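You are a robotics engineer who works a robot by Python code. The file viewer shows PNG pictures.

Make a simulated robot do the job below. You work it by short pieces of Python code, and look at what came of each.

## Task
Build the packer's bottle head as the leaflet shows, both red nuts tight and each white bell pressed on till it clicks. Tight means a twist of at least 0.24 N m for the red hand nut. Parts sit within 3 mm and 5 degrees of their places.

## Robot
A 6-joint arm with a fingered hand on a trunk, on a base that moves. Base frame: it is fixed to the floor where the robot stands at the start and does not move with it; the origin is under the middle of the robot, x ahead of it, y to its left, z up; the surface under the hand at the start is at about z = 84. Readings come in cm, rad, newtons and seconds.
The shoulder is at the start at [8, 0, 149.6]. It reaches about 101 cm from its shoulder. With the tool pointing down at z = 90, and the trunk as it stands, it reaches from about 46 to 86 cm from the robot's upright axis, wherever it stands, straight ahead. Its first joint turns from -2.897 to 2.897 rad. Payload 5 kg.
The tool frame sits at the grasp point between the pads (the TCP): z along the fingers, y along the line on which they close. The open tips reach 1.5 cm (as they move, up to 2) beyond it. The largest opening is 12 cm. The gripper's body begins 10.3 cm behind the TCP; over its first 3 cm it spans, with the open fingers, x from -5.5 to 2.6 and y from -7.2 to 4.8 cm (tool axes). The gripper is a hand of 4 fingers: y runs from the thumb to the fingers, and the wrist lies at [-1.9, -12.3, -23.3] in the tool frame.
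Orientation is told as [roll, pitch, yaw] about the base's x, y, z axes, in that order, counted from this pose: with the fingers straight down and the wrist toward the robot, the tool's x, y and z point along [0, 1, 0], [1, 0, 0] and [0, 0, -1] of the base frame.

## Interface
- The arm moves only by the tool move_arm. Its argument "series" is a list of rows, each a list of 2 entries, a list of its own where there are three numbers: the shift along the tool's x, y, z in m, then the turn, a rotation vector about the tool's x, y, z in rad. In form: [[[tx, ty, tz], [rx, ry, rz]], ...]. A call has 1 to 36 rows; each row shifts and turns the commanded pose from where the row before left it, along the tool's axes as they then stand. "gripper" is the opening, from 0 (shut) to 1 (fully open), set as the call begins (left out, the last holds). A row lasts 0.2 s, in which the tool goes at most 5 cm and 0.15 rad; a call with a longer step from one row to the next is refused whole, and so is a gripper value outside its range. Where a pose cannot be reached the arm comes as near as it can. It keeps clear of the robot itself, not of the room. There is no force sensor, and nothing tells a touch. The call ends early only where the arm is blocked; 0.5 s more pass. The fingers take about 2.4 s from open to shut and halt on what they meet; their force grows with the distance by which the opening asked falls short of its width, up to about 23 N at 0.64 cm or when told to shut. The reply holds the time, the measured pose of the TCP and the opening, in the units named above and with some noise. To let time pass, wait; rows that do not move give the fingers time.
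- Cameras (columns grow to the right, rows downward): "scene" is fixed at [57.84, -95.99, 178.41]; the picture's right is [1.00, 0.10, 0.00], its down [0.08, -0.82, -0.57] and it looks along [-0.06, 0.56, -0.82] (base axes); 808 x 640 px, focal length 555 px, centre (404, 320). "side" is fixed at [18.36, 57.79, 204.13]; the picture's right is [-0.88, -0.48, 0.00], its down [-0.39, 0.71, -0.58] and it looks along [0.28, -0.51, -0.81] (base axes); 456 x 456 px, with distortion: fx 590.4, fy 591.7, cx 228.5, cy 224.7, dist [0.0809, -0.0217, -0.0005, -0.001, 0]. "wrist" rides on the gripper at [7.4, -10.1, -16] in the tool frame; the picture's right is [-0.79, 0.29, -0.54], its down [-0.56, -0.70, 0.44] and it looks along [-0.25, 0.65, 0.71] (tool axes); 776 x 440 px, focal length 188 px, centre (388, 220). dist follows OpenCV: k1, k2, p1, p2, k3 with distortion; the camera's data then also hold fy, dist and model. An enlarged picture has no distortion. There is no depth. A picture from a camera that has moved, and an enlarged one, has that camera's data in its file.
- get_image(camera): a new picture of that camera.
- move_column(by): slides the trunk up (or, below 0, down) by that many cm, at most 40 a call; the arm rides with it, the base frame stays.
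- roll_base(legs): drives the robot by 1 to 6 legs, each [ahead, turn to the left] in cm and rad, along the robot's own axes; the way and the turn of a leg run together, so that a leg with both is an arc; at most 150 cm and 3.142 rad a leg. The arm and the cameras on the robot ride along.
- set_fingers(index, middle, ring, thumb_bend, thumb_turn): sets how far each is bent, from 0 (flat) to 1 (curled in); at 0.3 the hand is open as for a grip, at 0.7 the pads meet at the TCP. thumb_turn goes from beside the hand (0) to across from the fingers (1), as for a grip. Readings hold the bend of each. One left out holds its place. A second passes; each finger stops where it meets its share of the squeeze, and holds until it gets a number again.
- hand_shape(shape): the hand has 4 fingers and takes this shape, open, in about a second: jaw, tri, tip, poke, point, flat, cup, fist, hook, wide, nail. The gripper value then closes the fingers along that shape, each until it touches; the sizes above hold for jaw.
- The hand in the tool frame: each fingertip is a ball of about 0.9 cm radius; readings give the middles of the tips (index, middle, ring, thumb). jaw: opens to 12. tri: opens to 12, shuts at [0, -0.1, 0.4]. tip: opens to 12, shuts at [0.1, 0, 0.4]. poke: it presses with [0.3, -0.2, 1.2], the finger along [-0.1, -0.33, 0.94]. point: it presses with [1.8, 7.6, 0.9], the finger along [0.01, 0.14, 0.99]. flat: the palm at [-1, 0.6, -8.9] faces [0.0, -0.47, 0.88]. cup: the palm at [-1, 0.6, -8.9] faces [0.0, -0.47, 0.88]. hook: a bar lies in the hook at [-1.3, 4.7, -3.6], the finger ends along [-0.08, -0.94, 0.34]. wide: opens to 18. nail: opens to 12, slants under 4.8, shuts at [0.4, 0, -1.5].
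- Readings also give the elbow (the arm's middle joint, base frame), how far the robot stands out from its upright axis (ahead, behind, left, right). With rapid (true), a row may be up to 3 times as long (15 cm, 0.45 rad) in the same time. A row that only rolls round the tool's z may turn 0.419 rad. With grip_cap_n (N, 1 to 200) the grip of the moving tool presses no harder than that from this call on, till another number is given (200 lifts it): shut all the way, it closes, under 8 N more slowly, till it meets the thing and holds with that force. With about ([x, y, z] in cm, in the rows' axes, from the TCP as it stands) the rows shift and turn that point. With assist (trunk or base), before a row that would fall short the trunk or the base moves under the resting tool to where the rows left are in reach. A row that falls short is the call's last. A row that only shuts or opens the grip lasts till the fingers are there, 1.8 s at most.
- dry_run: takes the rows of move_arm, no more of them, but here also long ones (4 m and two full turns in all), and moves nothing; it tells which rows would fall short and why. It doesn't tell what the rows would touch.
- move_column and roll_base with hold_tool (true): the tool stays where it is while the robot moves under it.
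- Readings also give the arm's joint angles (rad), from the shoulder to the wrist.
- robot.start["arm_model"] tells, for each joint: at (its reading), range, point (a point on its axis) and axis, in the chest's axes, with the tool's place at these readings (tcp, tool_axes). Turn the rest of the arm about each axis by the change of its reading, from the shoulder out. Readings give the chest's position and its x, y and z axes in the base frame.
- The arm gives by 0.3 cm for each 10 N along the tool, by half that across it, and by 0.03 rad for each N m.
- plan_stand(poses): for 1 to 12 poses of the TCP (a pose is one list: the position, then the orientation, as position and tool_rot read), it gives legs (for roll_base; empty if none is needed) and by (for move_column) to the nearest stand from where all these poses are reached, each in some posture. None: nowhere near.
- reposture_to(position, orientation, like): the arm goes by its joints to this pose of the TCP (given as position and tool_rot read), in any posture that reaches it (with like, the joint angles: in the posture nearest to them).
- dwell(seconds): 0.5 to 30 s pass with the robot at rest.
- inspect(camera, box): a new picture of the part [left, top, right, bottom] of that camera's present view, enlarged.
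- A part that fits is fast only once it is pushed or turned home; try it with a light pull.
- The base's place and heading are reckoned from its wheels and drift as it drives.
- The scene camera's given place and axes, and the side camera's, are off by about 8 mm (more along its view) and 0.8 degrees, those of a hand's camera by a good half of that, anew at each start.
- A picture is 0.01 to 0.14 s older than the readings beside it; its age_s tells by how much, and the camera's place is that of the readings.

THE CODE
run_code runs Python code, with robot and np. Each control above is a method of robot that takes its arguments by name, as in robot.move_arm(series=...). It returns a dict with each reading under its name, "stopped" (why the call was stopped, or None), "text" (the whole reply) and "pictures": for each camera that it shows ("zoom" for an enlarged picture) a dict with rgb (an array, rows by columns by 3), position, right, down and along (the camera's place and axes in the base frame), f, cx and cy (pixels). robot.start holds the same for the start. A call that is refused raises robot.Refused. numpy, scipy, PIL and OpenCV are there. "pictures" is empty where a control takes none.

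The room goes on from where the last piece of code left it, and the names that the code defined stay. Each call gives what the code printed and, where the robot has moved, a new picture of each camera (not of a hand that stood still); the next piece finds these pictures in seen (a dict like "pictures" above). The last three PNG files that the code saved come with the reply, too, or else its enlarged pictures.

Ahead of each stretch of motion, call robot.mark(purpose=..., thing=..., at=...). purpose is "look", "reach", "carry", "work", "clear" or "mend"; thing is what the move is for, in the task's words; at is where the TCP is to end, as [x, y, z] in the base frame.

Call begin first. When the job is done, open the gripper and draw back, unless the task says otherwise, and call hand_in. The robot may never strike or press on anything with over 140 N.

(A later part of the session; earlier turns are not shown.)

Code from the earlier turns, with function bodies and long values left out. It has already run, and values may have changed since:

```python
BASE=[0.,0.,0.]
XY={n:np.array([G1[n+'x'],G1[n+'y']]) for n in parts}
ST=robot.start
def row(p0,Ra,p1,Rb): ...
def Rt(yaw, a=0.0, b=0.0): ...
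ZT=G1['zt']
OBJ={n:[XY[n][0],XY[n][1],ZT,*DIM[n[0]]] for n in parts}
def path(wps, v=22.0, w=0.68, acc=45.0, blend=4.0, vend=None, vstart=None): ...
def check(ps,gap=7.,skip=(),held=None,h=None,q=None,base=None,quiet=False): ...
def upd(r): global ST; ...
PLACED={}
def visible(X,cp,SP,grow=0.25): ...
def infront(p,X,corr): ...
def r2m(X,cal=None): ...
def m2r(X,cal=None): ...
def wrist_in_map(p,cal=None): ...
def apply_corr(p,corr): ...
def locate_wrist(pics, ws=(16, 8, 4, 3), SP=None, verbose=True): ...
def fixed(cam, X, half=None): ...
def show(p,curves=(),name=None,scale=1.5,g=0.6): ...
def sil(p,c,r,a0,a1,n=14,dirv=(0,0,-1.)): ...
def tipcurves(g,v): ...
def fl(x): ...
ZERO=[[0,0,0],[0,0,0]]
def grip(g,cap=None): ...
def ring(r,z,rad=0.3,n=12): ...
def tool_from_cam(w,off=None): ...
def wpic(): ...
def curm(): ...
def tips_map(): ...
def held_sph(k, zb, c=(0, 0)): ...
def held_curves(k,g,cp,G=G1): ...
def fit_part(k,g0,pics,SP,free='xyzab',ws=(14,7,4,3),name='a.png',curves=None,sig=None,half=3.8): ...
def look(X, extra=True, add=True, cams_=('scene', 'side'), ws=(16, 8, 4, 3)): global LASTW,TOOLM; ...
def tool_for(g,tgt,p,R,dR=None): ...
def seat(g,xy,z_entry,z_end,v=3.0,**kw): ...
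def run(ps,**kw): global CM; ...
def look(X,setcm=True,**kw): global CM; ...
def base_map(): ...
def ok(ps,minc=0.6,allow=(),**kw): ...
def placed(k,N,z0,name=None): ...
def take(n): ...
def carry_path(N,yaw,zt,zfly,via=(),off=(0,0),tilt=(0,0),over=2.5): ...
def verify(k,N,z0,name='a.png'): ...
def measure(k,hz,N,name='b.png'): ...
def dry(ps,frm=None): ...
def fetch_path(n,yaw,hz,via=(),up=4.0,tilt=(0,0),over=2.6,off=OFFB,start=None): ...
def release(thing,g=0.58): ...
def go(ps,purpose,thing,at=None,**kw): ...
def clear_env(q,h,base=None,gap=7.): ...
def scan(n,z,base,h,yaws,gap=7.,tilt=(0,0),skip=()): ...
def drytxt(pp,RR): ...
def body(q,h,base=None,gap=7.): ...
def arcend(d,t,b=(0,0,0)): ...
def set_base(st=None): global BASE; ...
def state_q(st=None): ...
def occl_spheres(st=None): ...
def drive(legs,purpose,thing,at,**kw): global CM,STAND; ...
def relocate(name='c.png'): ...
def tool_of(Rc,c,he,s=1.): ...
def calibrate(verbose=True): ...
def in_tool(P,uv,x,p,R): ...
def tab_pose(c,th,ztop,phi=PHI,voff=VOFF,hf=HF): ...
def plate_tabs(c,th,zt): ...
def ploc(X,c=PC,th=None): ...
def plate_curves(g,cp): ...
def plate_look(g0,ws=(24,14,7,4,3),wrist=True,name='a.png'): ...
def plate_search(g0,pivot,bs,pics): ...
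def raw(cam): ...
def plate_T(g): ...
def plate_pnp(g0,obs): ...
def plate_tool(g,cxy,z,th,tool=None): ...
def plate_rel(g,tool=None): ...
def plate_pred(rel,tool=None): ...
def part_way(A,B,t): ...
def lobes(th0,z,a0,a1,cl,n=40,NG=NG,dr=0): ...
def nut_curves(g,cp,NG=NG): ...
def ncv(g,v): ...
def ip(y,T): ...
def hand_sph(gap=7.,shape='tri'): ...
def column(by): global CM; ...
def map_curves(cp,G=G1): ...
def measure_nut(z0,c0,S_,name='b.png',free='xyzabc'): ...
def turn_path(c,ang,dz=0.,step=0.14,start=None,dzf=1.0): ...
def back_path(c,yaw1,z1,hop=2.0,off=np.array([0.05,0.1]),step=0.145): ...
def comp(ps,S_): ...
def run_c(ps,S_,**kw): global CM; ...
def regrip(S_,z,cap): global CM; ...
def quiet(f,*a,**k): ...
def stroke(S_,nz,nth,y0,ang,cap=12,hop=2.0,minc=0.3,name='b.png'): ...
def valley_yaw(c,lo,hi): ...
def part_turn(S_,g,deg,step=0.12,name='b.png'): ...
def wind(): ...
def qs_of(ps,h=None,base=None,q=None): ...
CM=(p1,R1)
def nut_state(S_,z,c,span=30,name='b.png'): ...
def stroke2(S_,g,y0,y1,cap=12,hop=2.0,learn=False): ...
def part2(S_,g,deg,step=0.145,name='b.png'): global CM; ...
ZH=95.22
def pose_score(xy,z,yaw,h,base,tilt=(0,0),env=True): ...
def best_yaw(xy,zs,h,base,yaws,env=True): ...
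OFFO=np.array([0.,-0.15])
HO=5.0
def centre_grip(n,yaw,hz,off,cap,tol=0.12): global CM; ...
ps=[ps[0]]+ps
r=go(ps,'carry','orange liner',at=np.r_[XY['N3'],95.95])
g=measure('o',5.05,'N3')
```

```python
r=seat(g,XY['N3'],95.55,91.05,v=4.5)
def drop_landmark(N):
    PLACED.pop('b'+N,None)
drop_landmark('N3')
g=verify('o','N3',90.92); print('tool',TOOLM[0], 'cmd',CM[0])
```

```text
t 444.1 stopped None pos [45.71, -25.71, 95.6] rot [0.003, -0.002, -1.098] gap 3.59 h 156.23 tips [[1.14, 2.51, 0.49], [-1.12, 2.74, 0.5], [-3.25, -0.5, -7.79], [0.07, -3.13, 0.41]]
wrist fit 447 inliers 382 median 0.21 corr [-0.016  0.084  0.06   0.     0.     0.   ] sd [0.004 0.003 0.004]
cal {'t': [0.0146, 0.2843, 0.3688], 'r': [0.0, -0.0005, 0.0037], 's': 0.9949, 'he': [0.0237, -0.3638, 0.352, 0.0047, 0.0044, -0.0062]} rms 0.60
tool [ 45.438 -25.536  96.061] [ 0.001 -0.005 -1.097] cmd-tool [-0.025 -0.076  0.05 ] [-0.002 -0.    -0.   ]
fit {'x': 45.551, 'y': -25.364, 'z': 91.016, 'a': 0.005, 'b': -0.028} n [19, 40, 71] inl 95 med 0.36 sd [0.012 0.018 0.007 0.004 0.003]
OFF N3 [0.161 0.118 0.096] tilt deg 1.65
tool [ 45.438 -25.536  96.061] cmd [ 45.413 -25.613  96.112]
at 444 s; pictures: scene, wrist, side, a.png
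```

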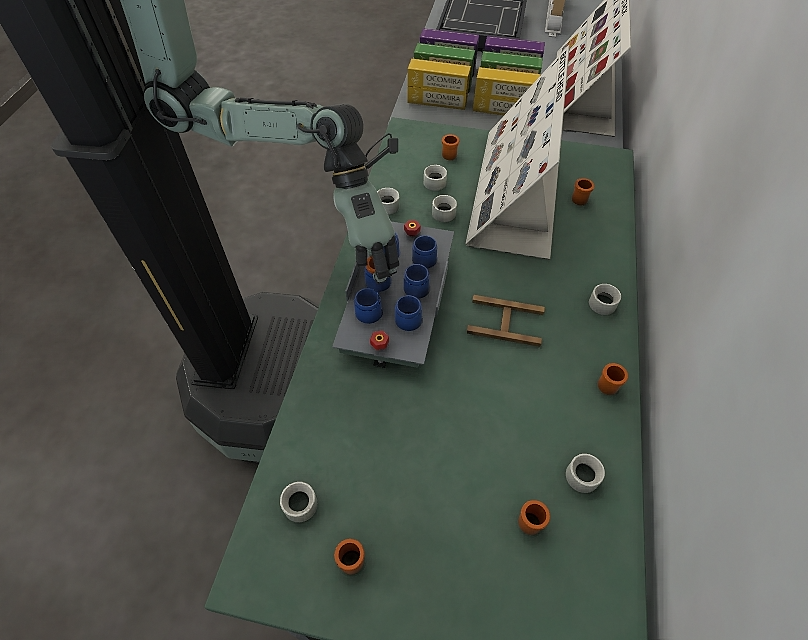

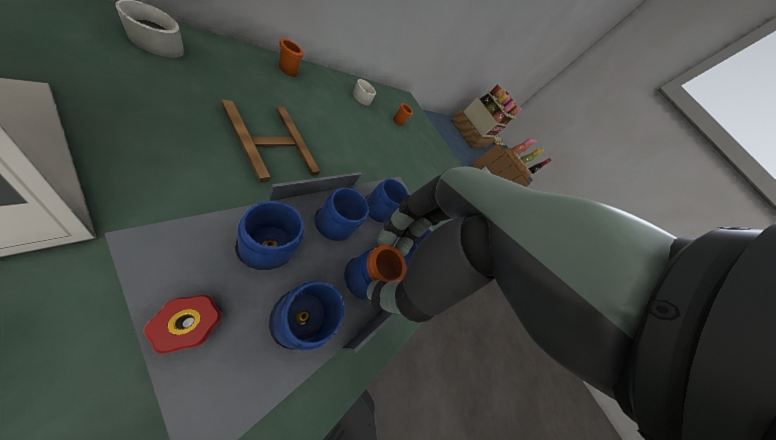

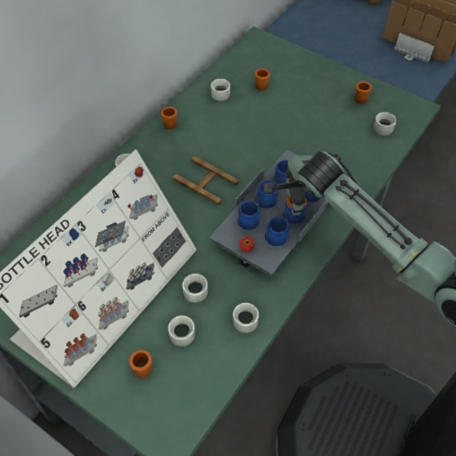

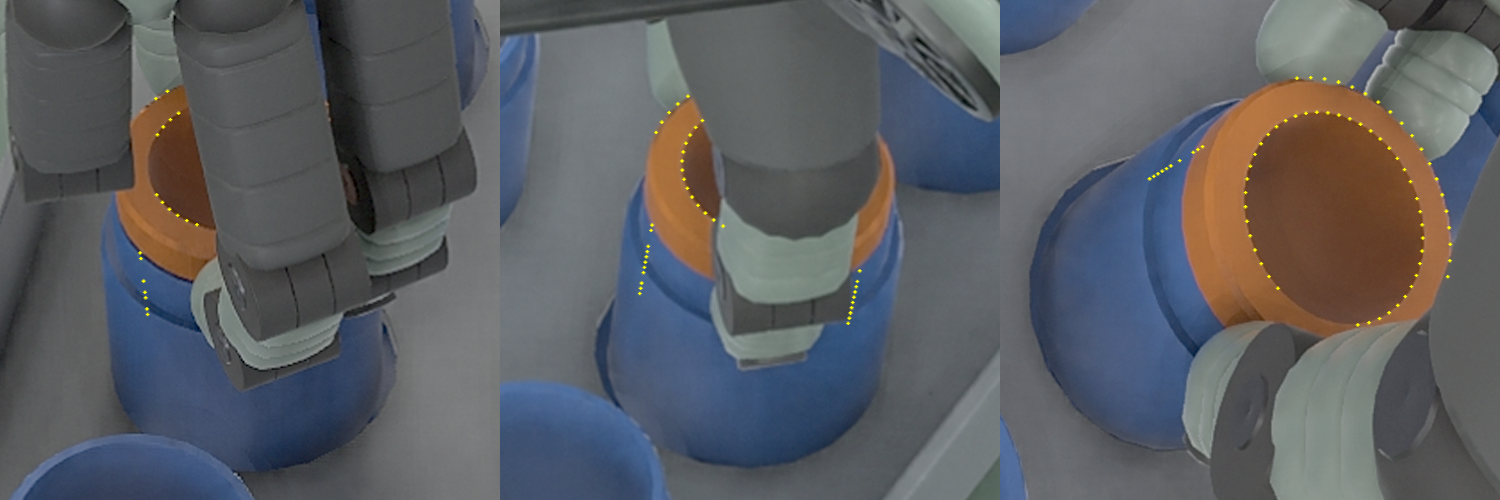

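```python
def otop(g,cp): return held_curves('o',g,cp)[:2]
def seated_o(N,z0=90.95,name='a.png',wrist=True,free='xyz'):
    if wrist: pics,SP=quiet(look,np.r_[XY[N],94.5])
    else: pics=[fixed(c,np.r_[XY[N],94.5]) for c in ('scene','side')]; SP=occl_spheres()
    g=quiet(fit_part,'o',dict(x=XY[N][0],y=XY[N][1],z=z0,a=0,b=0),pics,SP,name=name,curves=otop,free=free,ws=(10,6,4,3))
    print('liner',N,'off',np.round([g['x']-XY[N][0],g['y']-XY[N][1]],3),'bottom %.3f top %.3f'%(g['z'],g['z']+5.01)); return g
release('orange liner',0.50)
g=seated_o('N3')
```

```text
t 445.7 stopped None pos [45.71, -25.7, 95.62] rot [0.003, -0.004, -1.098] gap 5.92 h 156.23 tips [[1.24, 3.85, 0.45], [-1.19, 3.98, 0.56], [-3.29, -0.85, -6.61], [0.01, -3.93, 0.43]]
liner N3 off [0.021 0.089] bottom 90.978 top 95.988
at 446 s; pictures: scene, wrist, side, a.png
```

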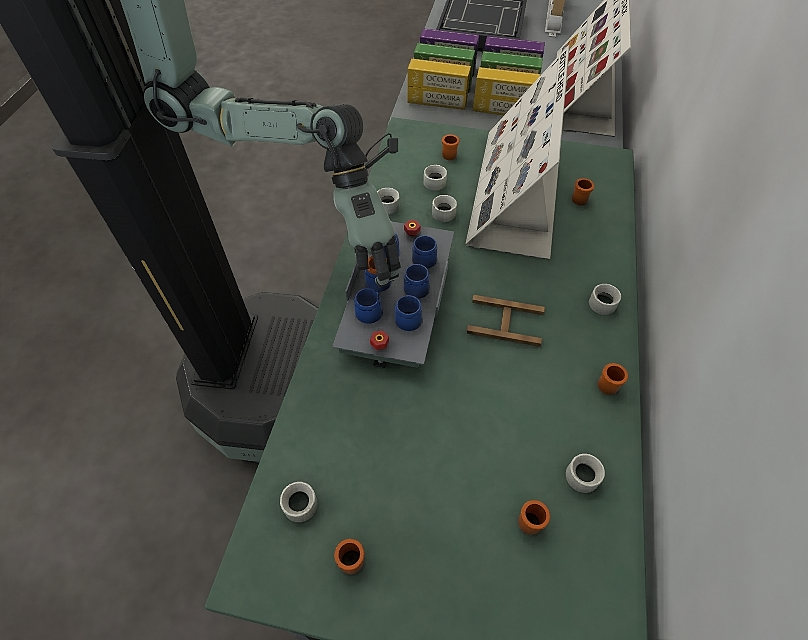

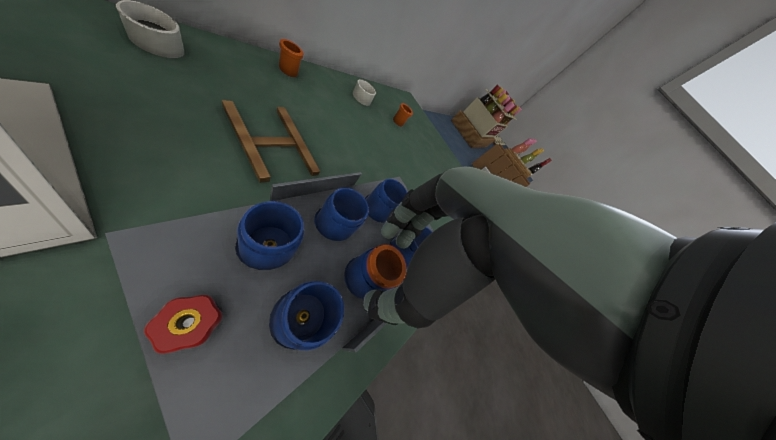

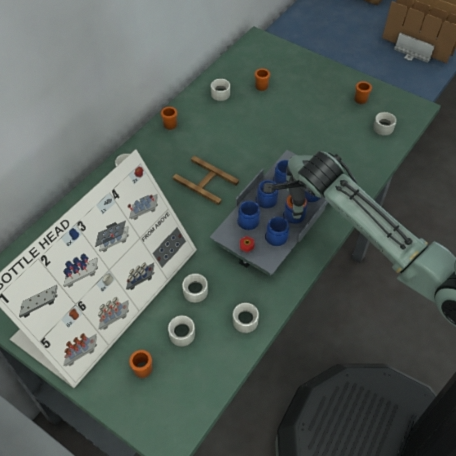

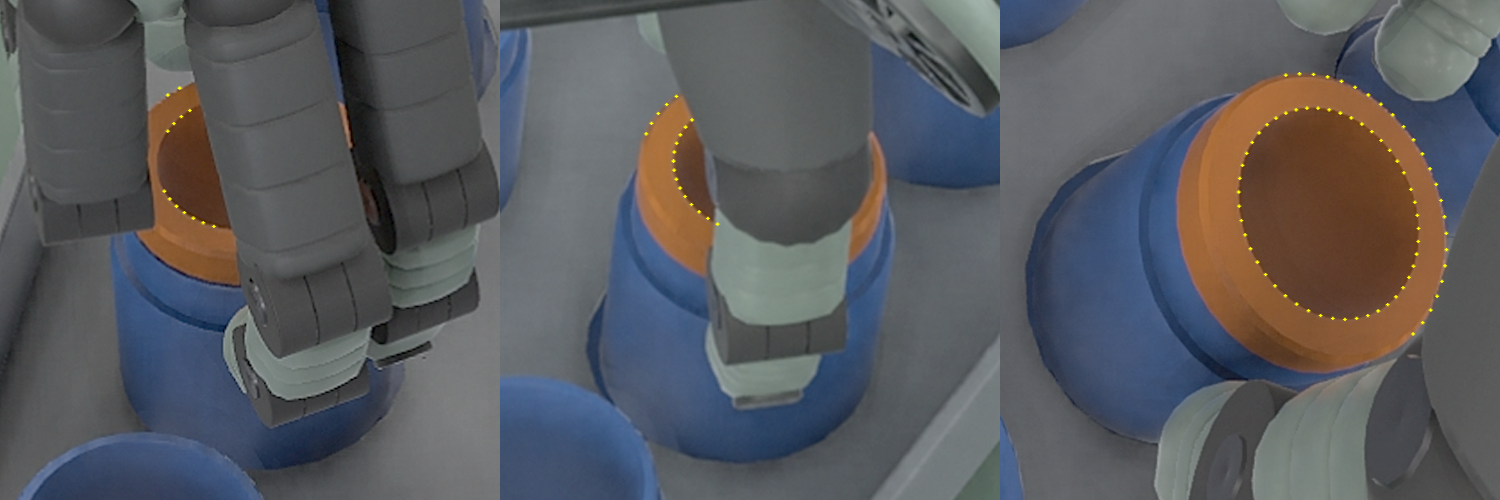

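```python
ZO=90.98
def placed_o(N,g):
    PLACED.pop('b'+N,None); PLACED['o'+N]=('o',np.array([g['x'],g['y']]),ZO); OBJ['o'+N]=[*XY[N],95.2,2.3,0.8]
placed_o('N3',g)
for d in (8,10,12): scan('o2',ZT+HO+d,BASE,156.2,[-1.3,-1.15,-1.0,-0.9])
scan('N5',101,BASE,156.2,[-1.3,-1.1,-0.9])
D=11; yaw=-1.1
p,R=CM; Rn=Rt(yaw); tgt=np.r_[XY['o2'],ZT+HO+D]-Rn@np.r_[OFFO,0]
ps=path([(p,R),(p+[0,0,5.0],R,2.5),(tgt,Rn)])
ok(ps,gap=6,skip=('bN3','neckN3','oN3')); dry(ps)
```

```text
o2 h 156.2 -1.3:X | -1.1:X | -1.0:X | -0.9:X
o2 h 156.2 -1.3:m0.45 q2=0.88 L9.0 W9.0 O9.0 | -1.1:m0.44 q2=0.89 L9.0 W9.0 O9.0 | -1.0:m0.35 q2=0.93 L9.0 W9.0 O9.0 | -0.9:X
o2 h 156.2 -1.3:m0.59 q2=0.85 L9.0 W9.0 O9.0 | -1.1:m0.58 q2=0.85 L9.0 W9.0 O9.0 | -1.0:m0.53 q2=0.87 L9.0 W9.0 O9.0 | -0.9:m0.46 q2=0.91 L9.0 W9.0 O9.0
N5 h 156.2 -1.3:m0.48 q2=-0.14 L9.0 W9.0 O3.9 | -1.1:m0.45 q2=-0.17 L9.0 W9.0 O4.2 | -0.9:m0.44 q2=-0.18 L9.0 W9.0 O4.7
rows 15 ik err 0.00 margin 0.43 dq 0.24 q [ 1.11  0.89  0.48  0.02 -0.73 -0.03] [('neckN5', (0.9, 0)), ('bN5', (1.4, 0)), ('neckN1', (1.8, 0)), ('bN1', (2.0, 0)), ('neckN4', (2.3, 0))]
dry: every row is in reach
at 446 s; pictures: scene, wrist, side
```

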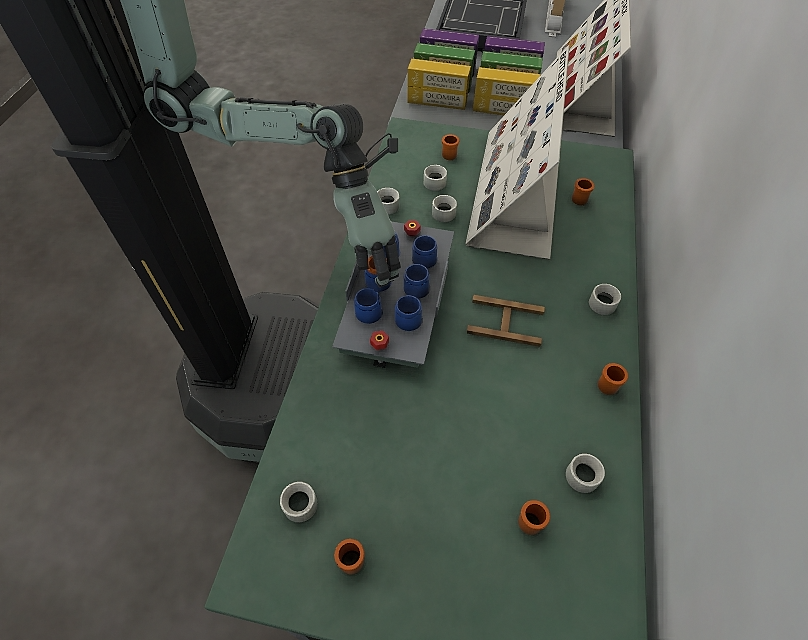

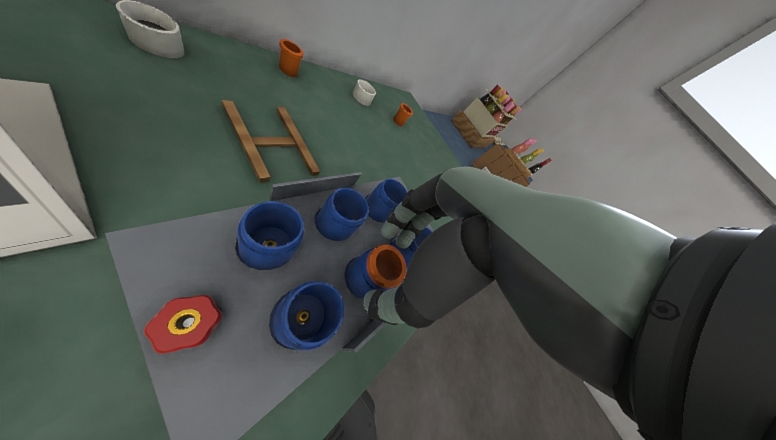

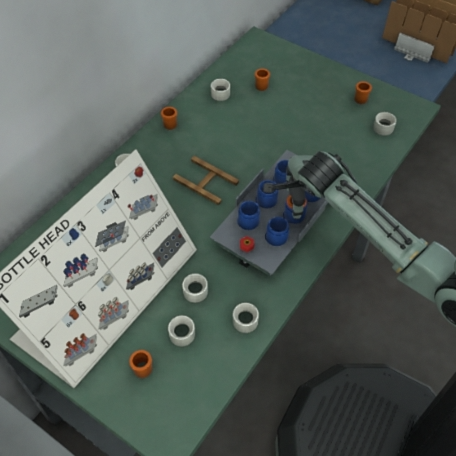

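```python
D=12.5
tgt=np.r_[XY['o2'],ZT+HO+D]-Rn@np.r_[OFFO,0]
ps=path([(p,R),(p+[0,0,5.5],R,2.5),(tgt,Rn)])
ok(ps,gap=6,skip=('bN3','neckN3','oN3')); assert dry(ps)
r=go(ps,'reach','orange liner',at=tgt-[0,0,D],gripper=0.53)
cm=CM; pics,SP=look(np.r_[XY['o2'],ZT+3])
print('miss',tgt-CM[0])
g=fit_part('o',dict(x=XY['o2'][0],y=XY['o2'][1],z=ZT,a=0,b=0),pics,SP,name='a.png',free='xyz',ws=(6,4,3))
```

```text
rows 15 ik err 0.00 margin 0.43 dq 0.23 q [ 1.11  0.86  0.59  0.02 -0.81 -0.03] [('neckN5', (0.9, 0)), ('bN5', (1.4, 0)), ('neckN1', (1.8, 0)), ('bN1', (2.0, 0)), ('neckN4', (2.3, 0))]
dry: every row is in reach
t 449.4 stopped None pos [47.95, -77.87, 101.14] rot [0.004, -0.001, -1.098] gap 6.24 h 156.23 tips [[1.09, 4.02, 0.51], [-1.1, 4.14, 0.57], [-3.29, -0.85, -6.61], [-0.09, -4.21, 0.41]]
wrist fit 204 inliers 195 median 0.15 corr [-0.02   0.033 -0.043 -0.002 -0.004 -0.001] sd [0.012 0.024 0.013]
cal {'t': [0.0132, 0.2838, 0.37], 'r': [-0.0, -0.0005, 0.0036], 's': 0.9947, 'he': [0.0221, -0.363, 0.3505, 0.0047, 0.0044, -0.0062]} rms 0.60
tool [ 47.938 -77.436 101.467] [ 0.002 -0.006 -1.096] cmd-tool [-0.023 -0.235  0.46 ] [ 0.004  0.005 -0.004]
miss [-0.023 -0.235  0.46 ]
fit {'x': 47.84, 'y': -77.558, 'z': 84.397, 'a': 0, 'b': 0} n [0, 100, 96] inl 189 med 0.12 sd [0.002 0.006 0.008]
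at 449 s; pictures: scene, wrist, side, a.png
```

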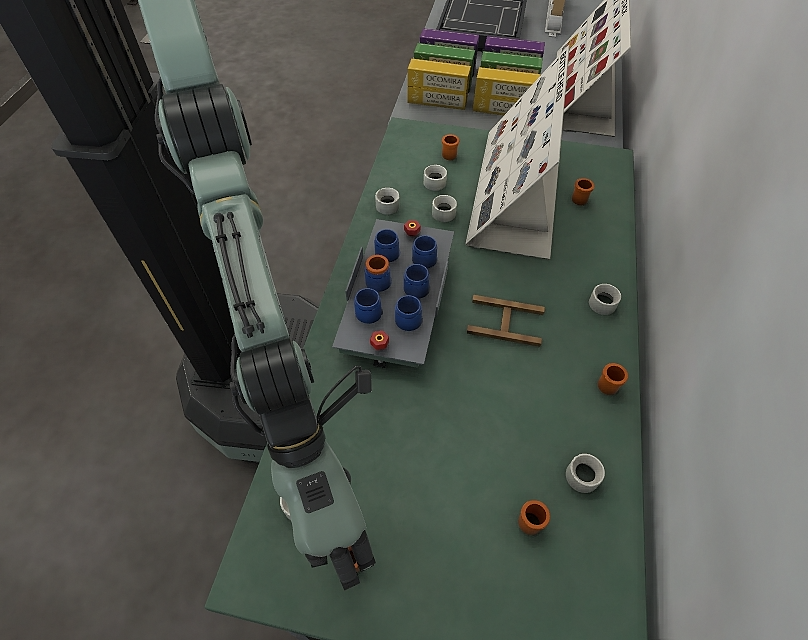

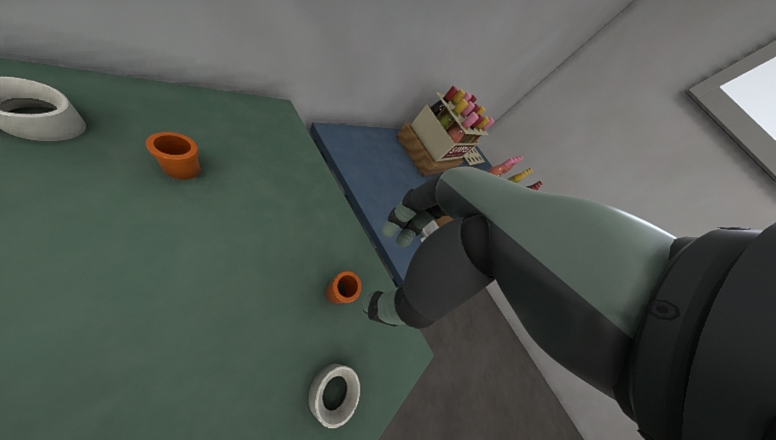

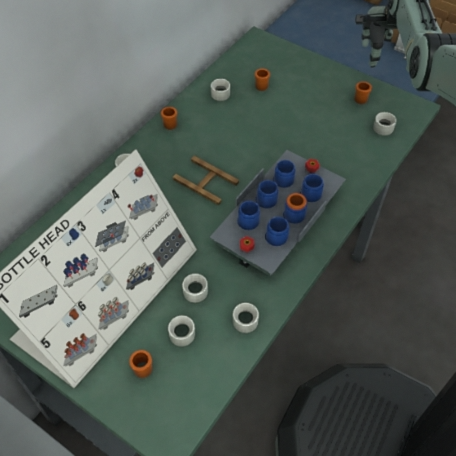

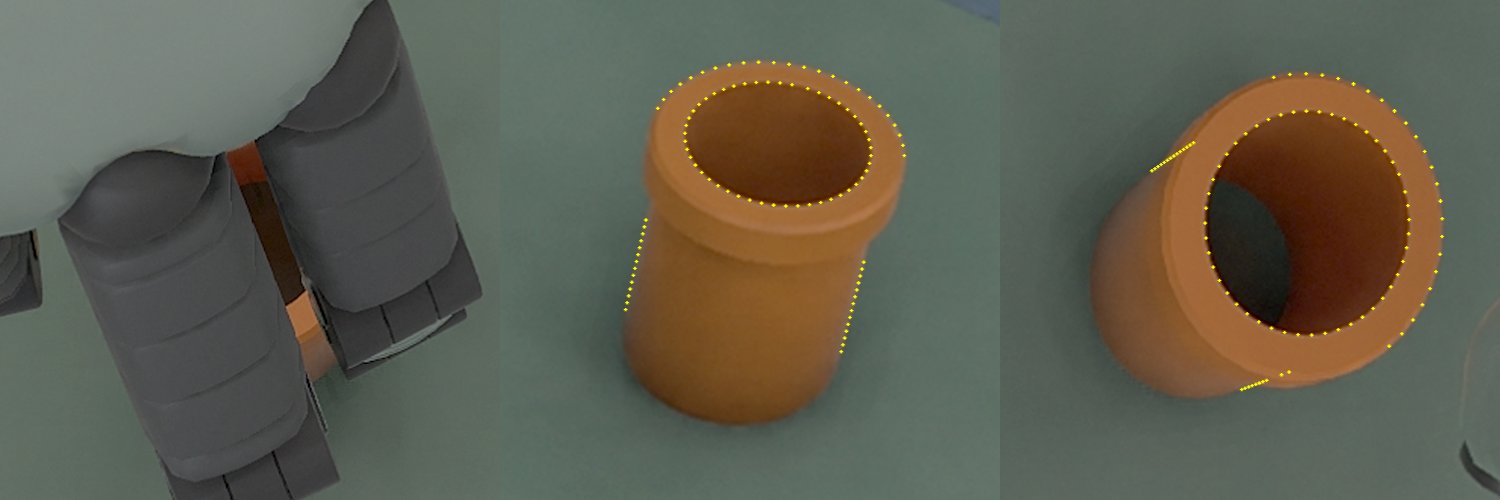

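```python
dd=CM[0][2]-(ZT+HO)
r=column(-dd); print(r['t'])
def centre_grip(n,yaw,hz,off,cap):
    global CM
    quiet(look,np.r_[XY[n],ZT+3],cams_=()); p,R=CM; R1=Rt(yaw); p1=np.r_[XY[n],ZT+hz]-R1@np.r_[off,0]; print('correction',p1-p)
    r=upd(robot.move_arm(series=[row(p,R,p1,R1),ZERO,ZERO,ZERO],gripper=0.0,grip_cap_n=cap)); CM=(p1,R1); take(n); return r
r=centre_grip('o2',yaw,HO,OFFO,9)
g=measure('o',HO,'N5')
```

```text
t 451.4 stopped None pos [48.04, -77.93, 89.15] rot [0.006, 0.002, -1.098] gap 6.24 h 143.97 tips [[1.09, 4.02, 0.51], [-1.1, 4.14, 0.57], [-3.29, -0.85, -6.61], [-0.09, -4.21, 0.41]]
451.4
correction [-0.095 -0.197 -0.133]
t 452.7 stopped None pos [47.91, -78.07, 88.95] rot [0.005, 0.001, -1.106] gap 3.46 h 143.96 tips [[1.16, 2.41, 0.51], [-1.13, 2.71, 0.58], [-3.29, -0.85, -6.61], [0.02, -3.26, 0.43]]
wrist fit 87 inliers 76 median 0.13 corr [-0.016 -0.058 -0.013  0.    -0.002 -0.001] sd [0.024 0.03  0.02 ]
cal {'t': [0.0126, 0.2835, 0.3744], 'r': [-0.0001, -0.0005, 0.0038], 's': 0.9946, 'he': [0.02, -0.3661, 0.3512, 0.0048, 0.0043, -0.0063]} rms 0.60
tool [ 47.981 -77.687  89.406] [ 0.003 -0.001 -1.105] cmd-tool [-0.067  0.016  0.022] [-0.001  0.003  0.005]
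fit {'x': 47.795, 'y': -77.526, 'z': 84.372, 'a': -0.001, 'b': 0.002} n [0, 60, 68] inl 124 med 0.19 sd [0.006 0.023 0.015 0.003 0.002]
target [ 44.506 -33.372] in tool [-0.109 -0.229  5.033]
at 453 s; pictures: scene, wrist, side, b.png
```

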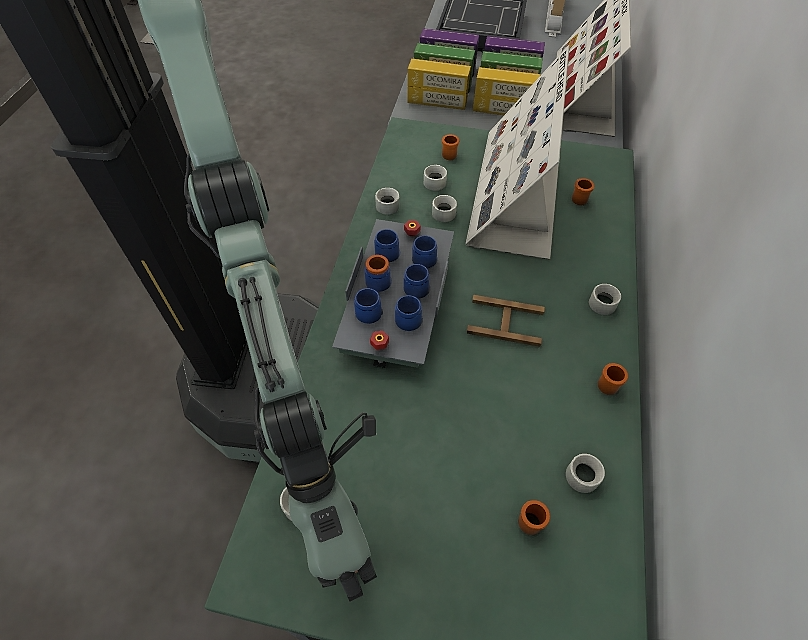

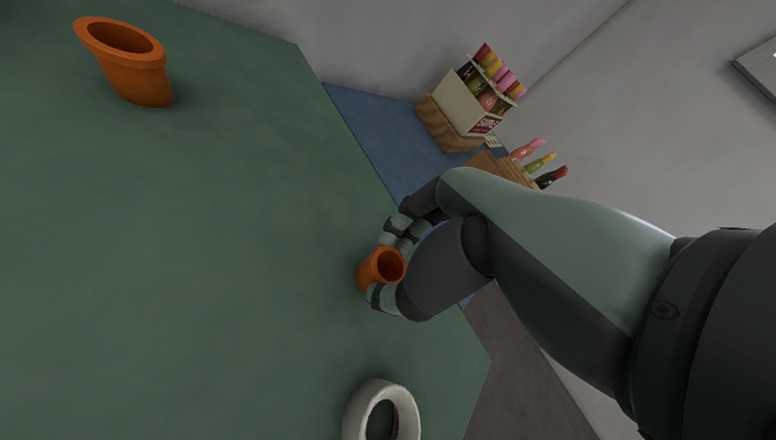

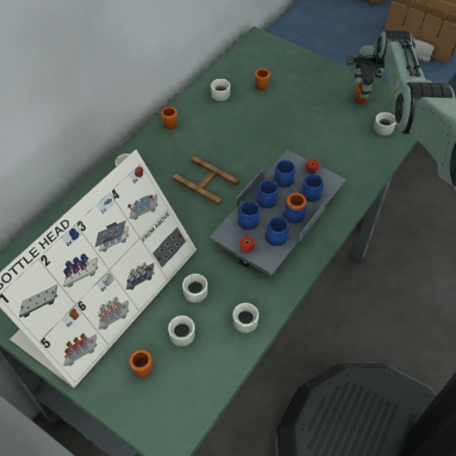

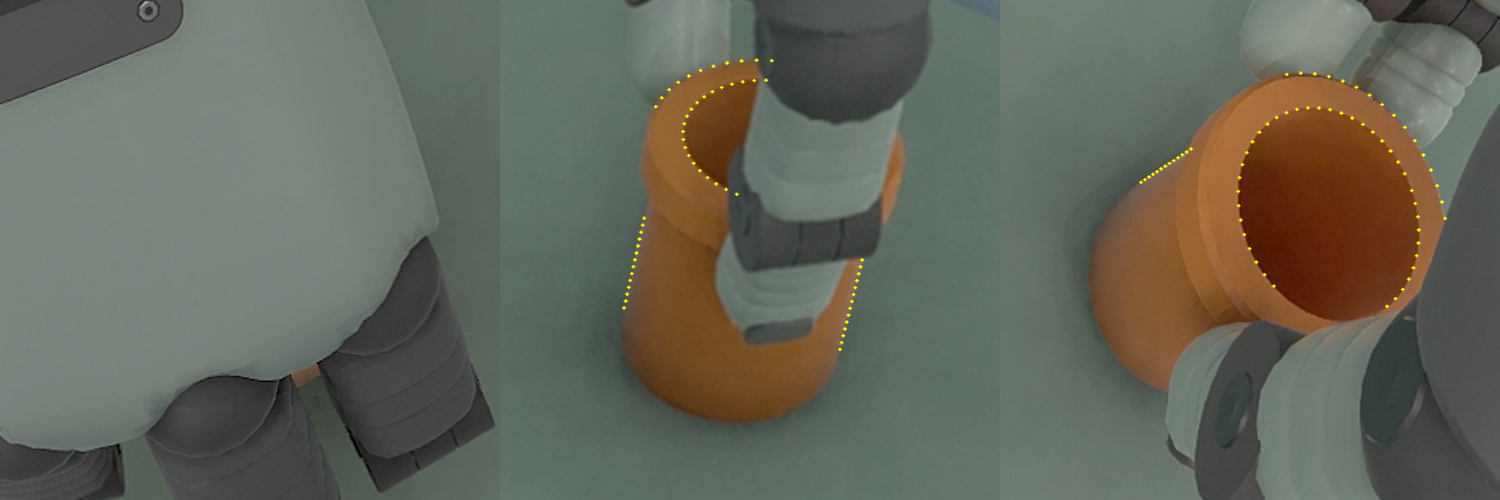

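```python
def in_tool(g):
    p,R=CM; return R.T@(np.array([g['x'],g['y'],g['z']])-p)
o=in_tool(g)
robot.mark(purpose='carry',thing='orange liner',at=fl(m2r(np.r_[XY['N5'],96.0])))
r=column(ST['trunk travel left (down, up)'][1]); print(r['t'],CM[0])
p,R=CM; Rn=Rt(-1.0); t=np.r_[XY['N5'],ZH+0.7+o[2]]-Rn@np.r_[o[:2],0]
ps=path([(p,R),(t+[0,-2,1.3],Rn,2),(t,Rn)])
ok(ps,gap=4.4,held=held_sph('o',o[2],o[:2]),minc=0.5); assert dry(ps)
r=run(ps)
g=measure('o',o[2],'N5')
```

```text
t 454.6 stopped None pos [47.99, -78.33, 100.96] rot [0.005, 0.001, -1.106] gap 3.58 h 156.14 tips [[1.1, 2.45, 0.54], [-1.09, 2.63, 0.54], [-3.33, -0.54, -7.79], [0.0, -3.11, 0.31]]
454.6 [ 47.981 -77.687 101.586]
rows 13 ik err 0.00 margin 0.46 dq 0.22 q [ 0.58 -0.17  2.11 -0.25 -1.34  0.39] [('held-neckN5', (0.7, 13)), ('held-bN5', (1.8, 13)), ('held-oN3', (3.4, 13)), ('held-neckN3', (3.5, 13)), ('held-neckN6', (3.6, 13))]
dry: every row is in reach
t 457.8 stopped None pos [44.59, -33.8, 100.43] rot [0.001, 0.002, -0.999] gap 3.42 h 156.03 tips [[1.06, 2.34, 0.53], [-1.15, 2.47, 0.5], [-3.33, -0.54, -7.79], [0.04, -3.14, 0.44]]
wrist fit 546 inliers 485 median 0.21 corr [-0.089 -0.02   0.009 -0.    -0.    -0.002] sd [0.004 0.003 0.003]
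cal {'t': [0.0134, 0.2838, 0.3744], 'r': [-0.0001, -0.0005, 0.0038], 's': 0.9946, 'he': [0.0187, -0.3667, 0.3505, 0.0048, 0.0044, -0.0063]} rms 0.61
tool [ 44.532 -33.71  100.83 ] [-0.003 -0.001 -0.998] cmd-tool [0.19  0.204 0.123] [ 0.003 -0.002 -0.002]
fit {'x': 44.379, 'y': -33.445, 'z': 95.891, 'a': 0.027, 'b': -0.014} n [21, 49, 69] inl 136 med 0.16 sd [0.005 0.015 0.006 0.003 0.001]
target [ 44.506 -33.372] in tool [ 0.03  -0.313  4.939]
at 458 s; pictures: scene, wrist, side, b.png
```

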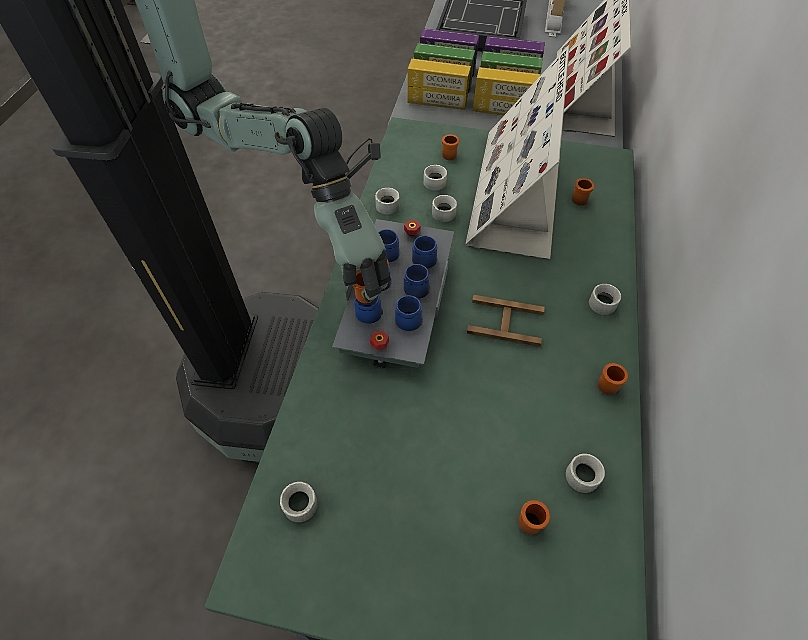

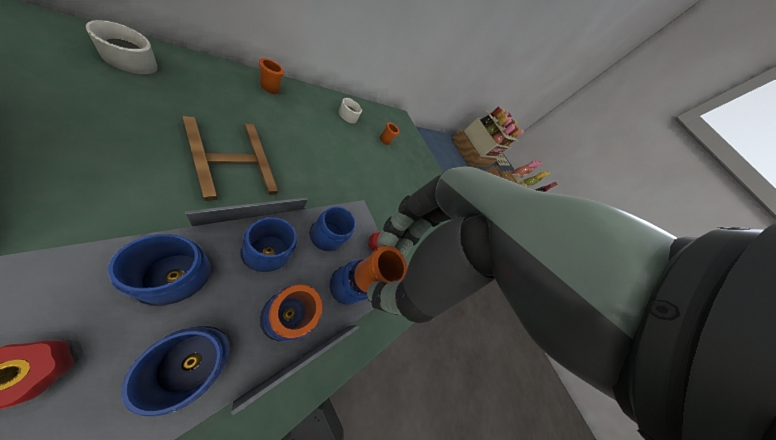

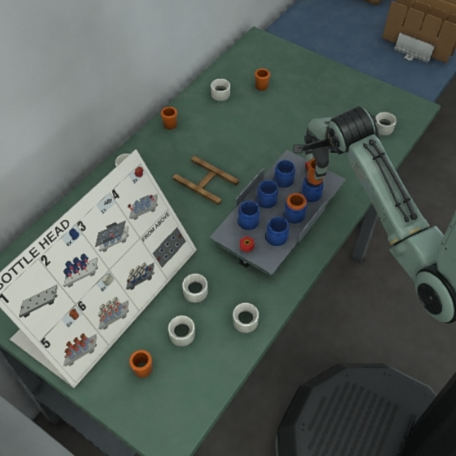

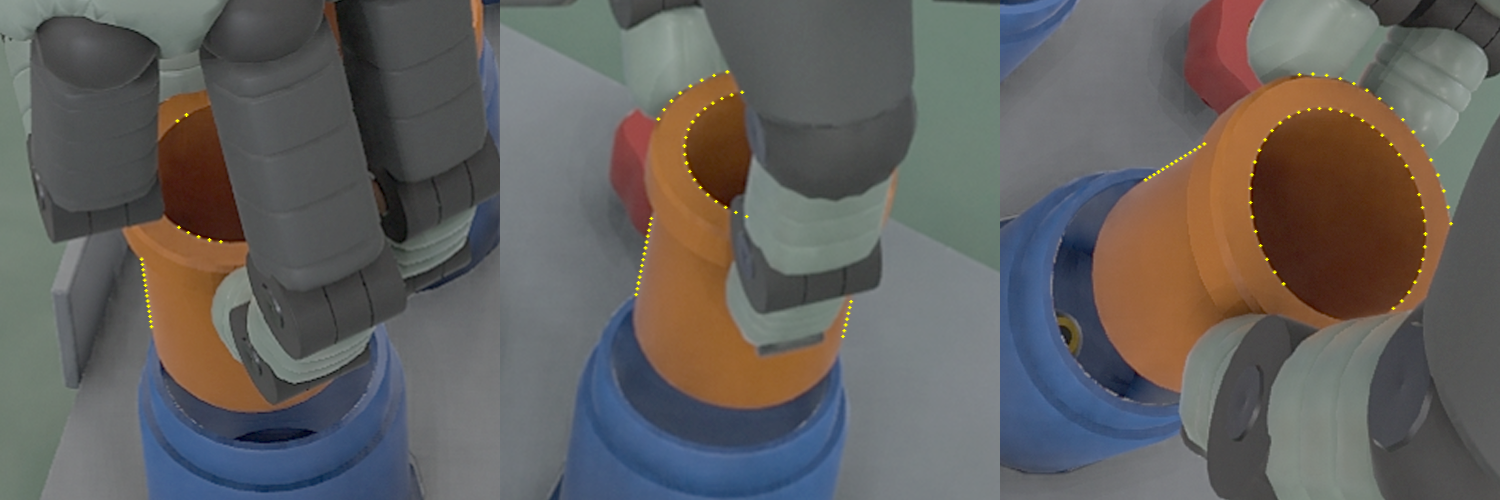

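```python
def put_liner(g,N,g_open=0.50):
    r=seat(g,XY[N],95.5,91.08,v=4.5); cm=CM
    PLACED.pop('b'+N,None)
    g1=seated_o(N,91.08,name='b.png'); print('cmd-tool',cm[0]-CM[0])
    assert g1['z']<91.3 and np.hypot(g1['x']-XY[N][0],g1['y']-XY[N][1])<0.2
    release('orange liner',g_open)
    g2=seated_o(N); placed_o(N,g2); return g2
g=put_liner(g,'N5')
```

```text
t 459.6 stopped None pos [44.8, -33.79, 95.72] rot [-0.021, -0.006, -1.0] gap 3.43 h 156.03 tips [[1.06, 2.34, 0.53], [-1.15, 2.47, 0.5], [-3.33, -0.54, -7.79], [0.11, -3.02, 0.43]]
liner N5 off [-0.044  0.012] bottom 91.189 top 96.199
cmd-tool [ 0.065  0.007 -0.116]
t 461.2 stopped None pos [44.79, -33.79, 95.74] rot [-0.021, -0.008, -0.998] gap 6.02 h 156.03 tips [[1.2, 3.9, 0.48], [-1.12, 3.88, 0.43], [-3.32, -0.78, -6.6], [-0.13, -4.09, 0.32]]
liner N5 off [-0.041  0.018] bottom 90.964 top 95.974
at 461 s; pictures: scene, wrist, side, b.png, a.png
```

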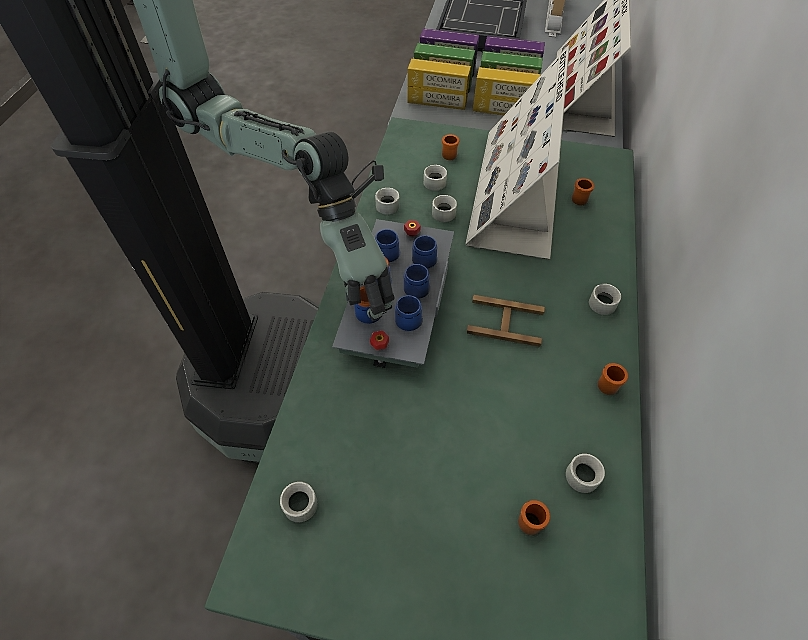

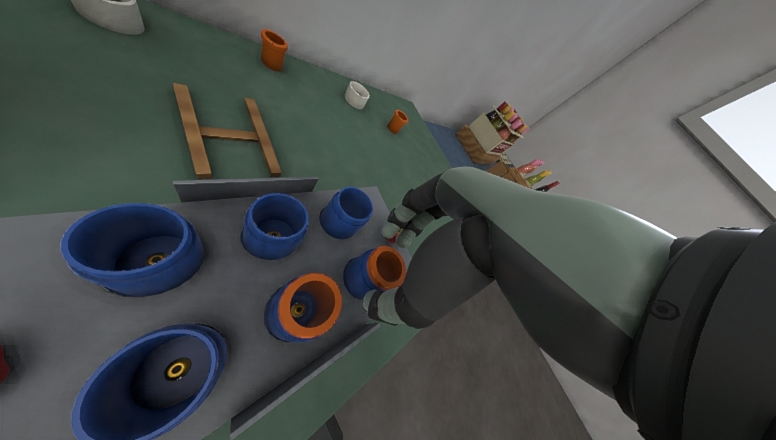

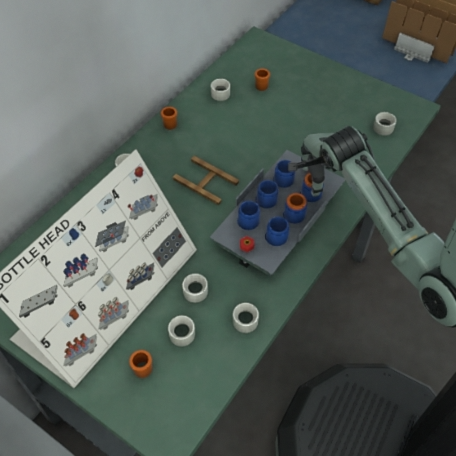

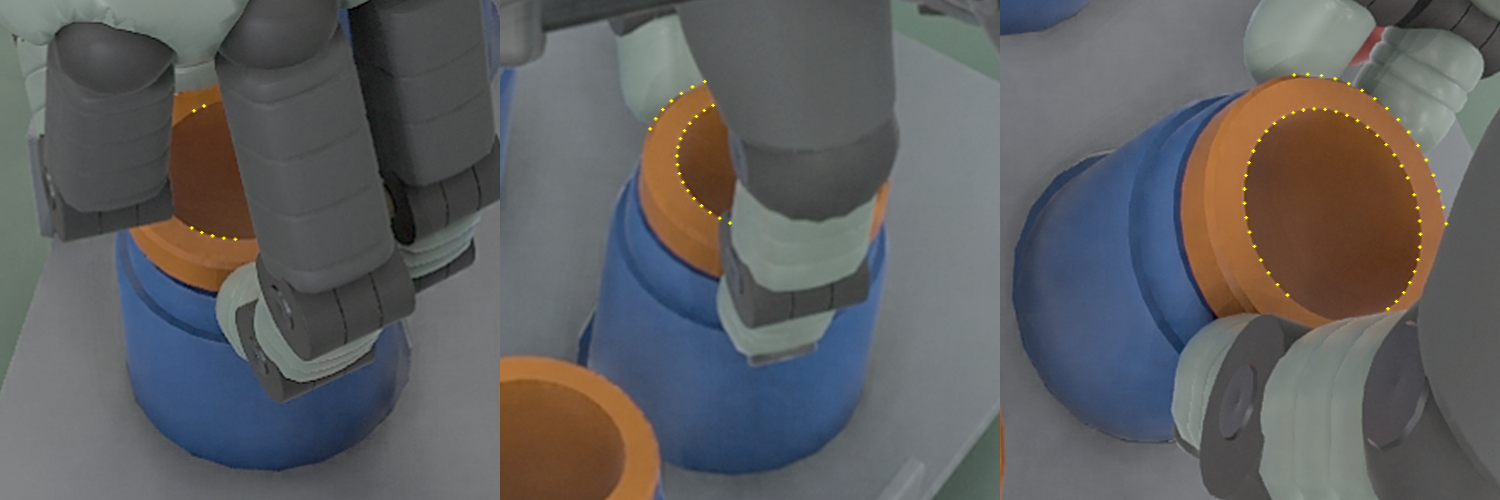

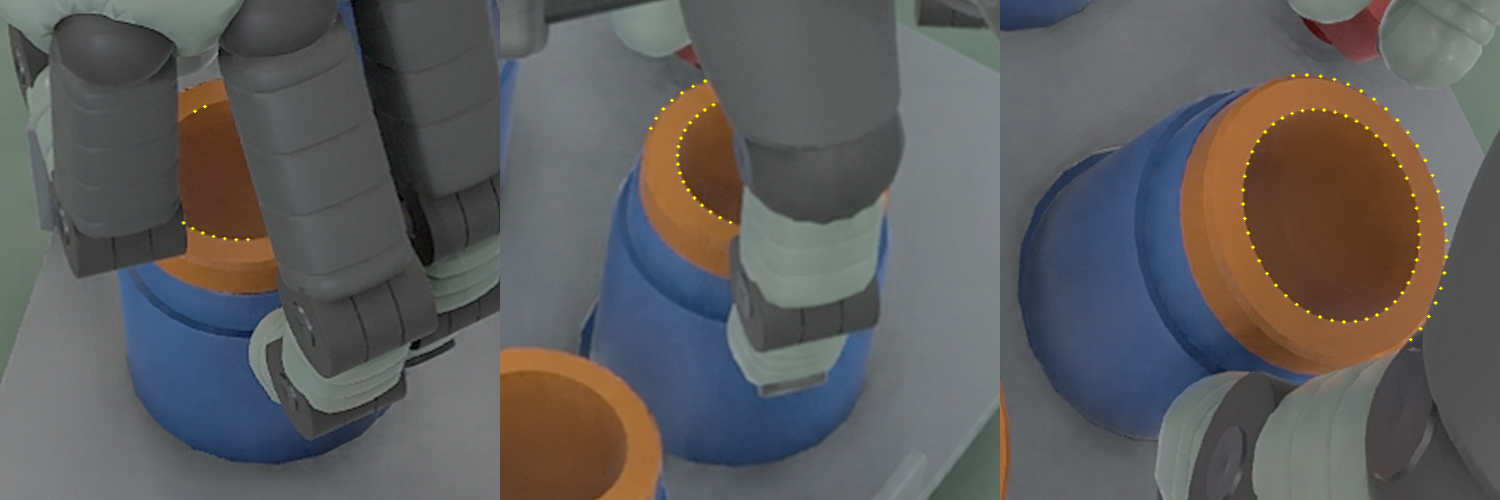

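```python
yaw=0.6
ps=fetch_path('o5',yaw,HO,via=[(np.array([53,-8,100.5]),Rt(-0.1),10)],up=3.0,off=OFFO,over=2.2)
ok(ps,gap=6.3,skip=('bN5','neckN5','oN5','o5'),minc=0.6); assert dry(ps); print(qs_of(ps)[:,1].min())
r=go(ps,'reach','orange liner',gripper=0.53)
r=centre_grip('o5',yaw,HO,OFFO,9)
g=measure('o',HO,'N1'); o=in_tool(g)
ps=carry_path('N1',0.62,ZH+0.7+o[2],102.3,off=o[:2],over=1.5)
ok(ps,gap=4.4,held=held_sph('o',o[2],o[:2]),minc=0.5); assert dry(ps)
```

```text
rows 18 ik err 0.00 margin 0.40 dq 0.12 q [-0.55  0.13  1.44  0.05 -0.93 -0.08] [('neckN6', (1.9, 0)), ('oN3', (2.0, 0)), ('bN6', (2.1, 0)), ('neckN3', (2.1, 0)), ('bN3', (2.3, 0))]
dry: every row is in reach
-0.24376061767491963
t 465.2 stopped None pos [57.97, 23.12, 88.93] rot [0.001, 0.003, 0.598] gap 6.28 h 156.03 tips [[1.26, 4.07, 0.47], [-1.11, 4.14, 0.38], [-3.25, -0.76, -6.51], [-0.13, -4.09, 0.32]]
correction [-0.052  0.047  0.062]
t 466.5 stopped None pos [57.97, 23.12, 88.95] rot [0.0, 0.001, 0.594] gap 3.83 h 156.03 tips [[1.18, 2.64, 0.48], [-1.15, 2.78, 0.47], [-3.25, -0.76, -6.51], [0.08, -3.16, 0.38]]
wrist fit 52 inliers 52 median 0.11 corr [-0.056 -0.129  0.056  0.003 -0.001  0.003] sd [0.051 0.102 0.09 ]
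cal {'t': [0.0147, 0.2883, 0.3717], 'r': [-0.0001, -0.0005, 0.0039], 's': 0.9949, 'he': [0.0213, -0.3692, 0.3546, 0.0048, 0.0043, -0.0064]} rms 0.61
tool [57.742 23.126 89.31 ] [-0.005  0.002  0.597] cmd-tool [-0.08   0.047  0.117] [0.005 0.001 0.003]
fit {'x': 57.547, 'y': 23.048, 'z': 84.466, 'a': -0.02, 'b': 0.019} n [89, 89, 81] inl 231 med 0.37 sd [0.01  0.006 0.005 0.001 0.002]
target [ 46.281 -17.575] in tool [ 0.069 -0.195  4.844]
rows 15 ik err 0.00 margin 0.31 dq 0.14 q [ 0.61 -0.12  2.06  0.61 -1.68 -1.1 ] [('held-neckN1', (0.7, 15)), ('held-bN1', (1.8, 15)), ('table', (3.4, 0)), ('held-oN3', (3.5, 15)), ('held-neckN2', (3.6, 15))]
dry: every row is in reach
at 466 s; pictures: scene, wrist, side, b.png
```

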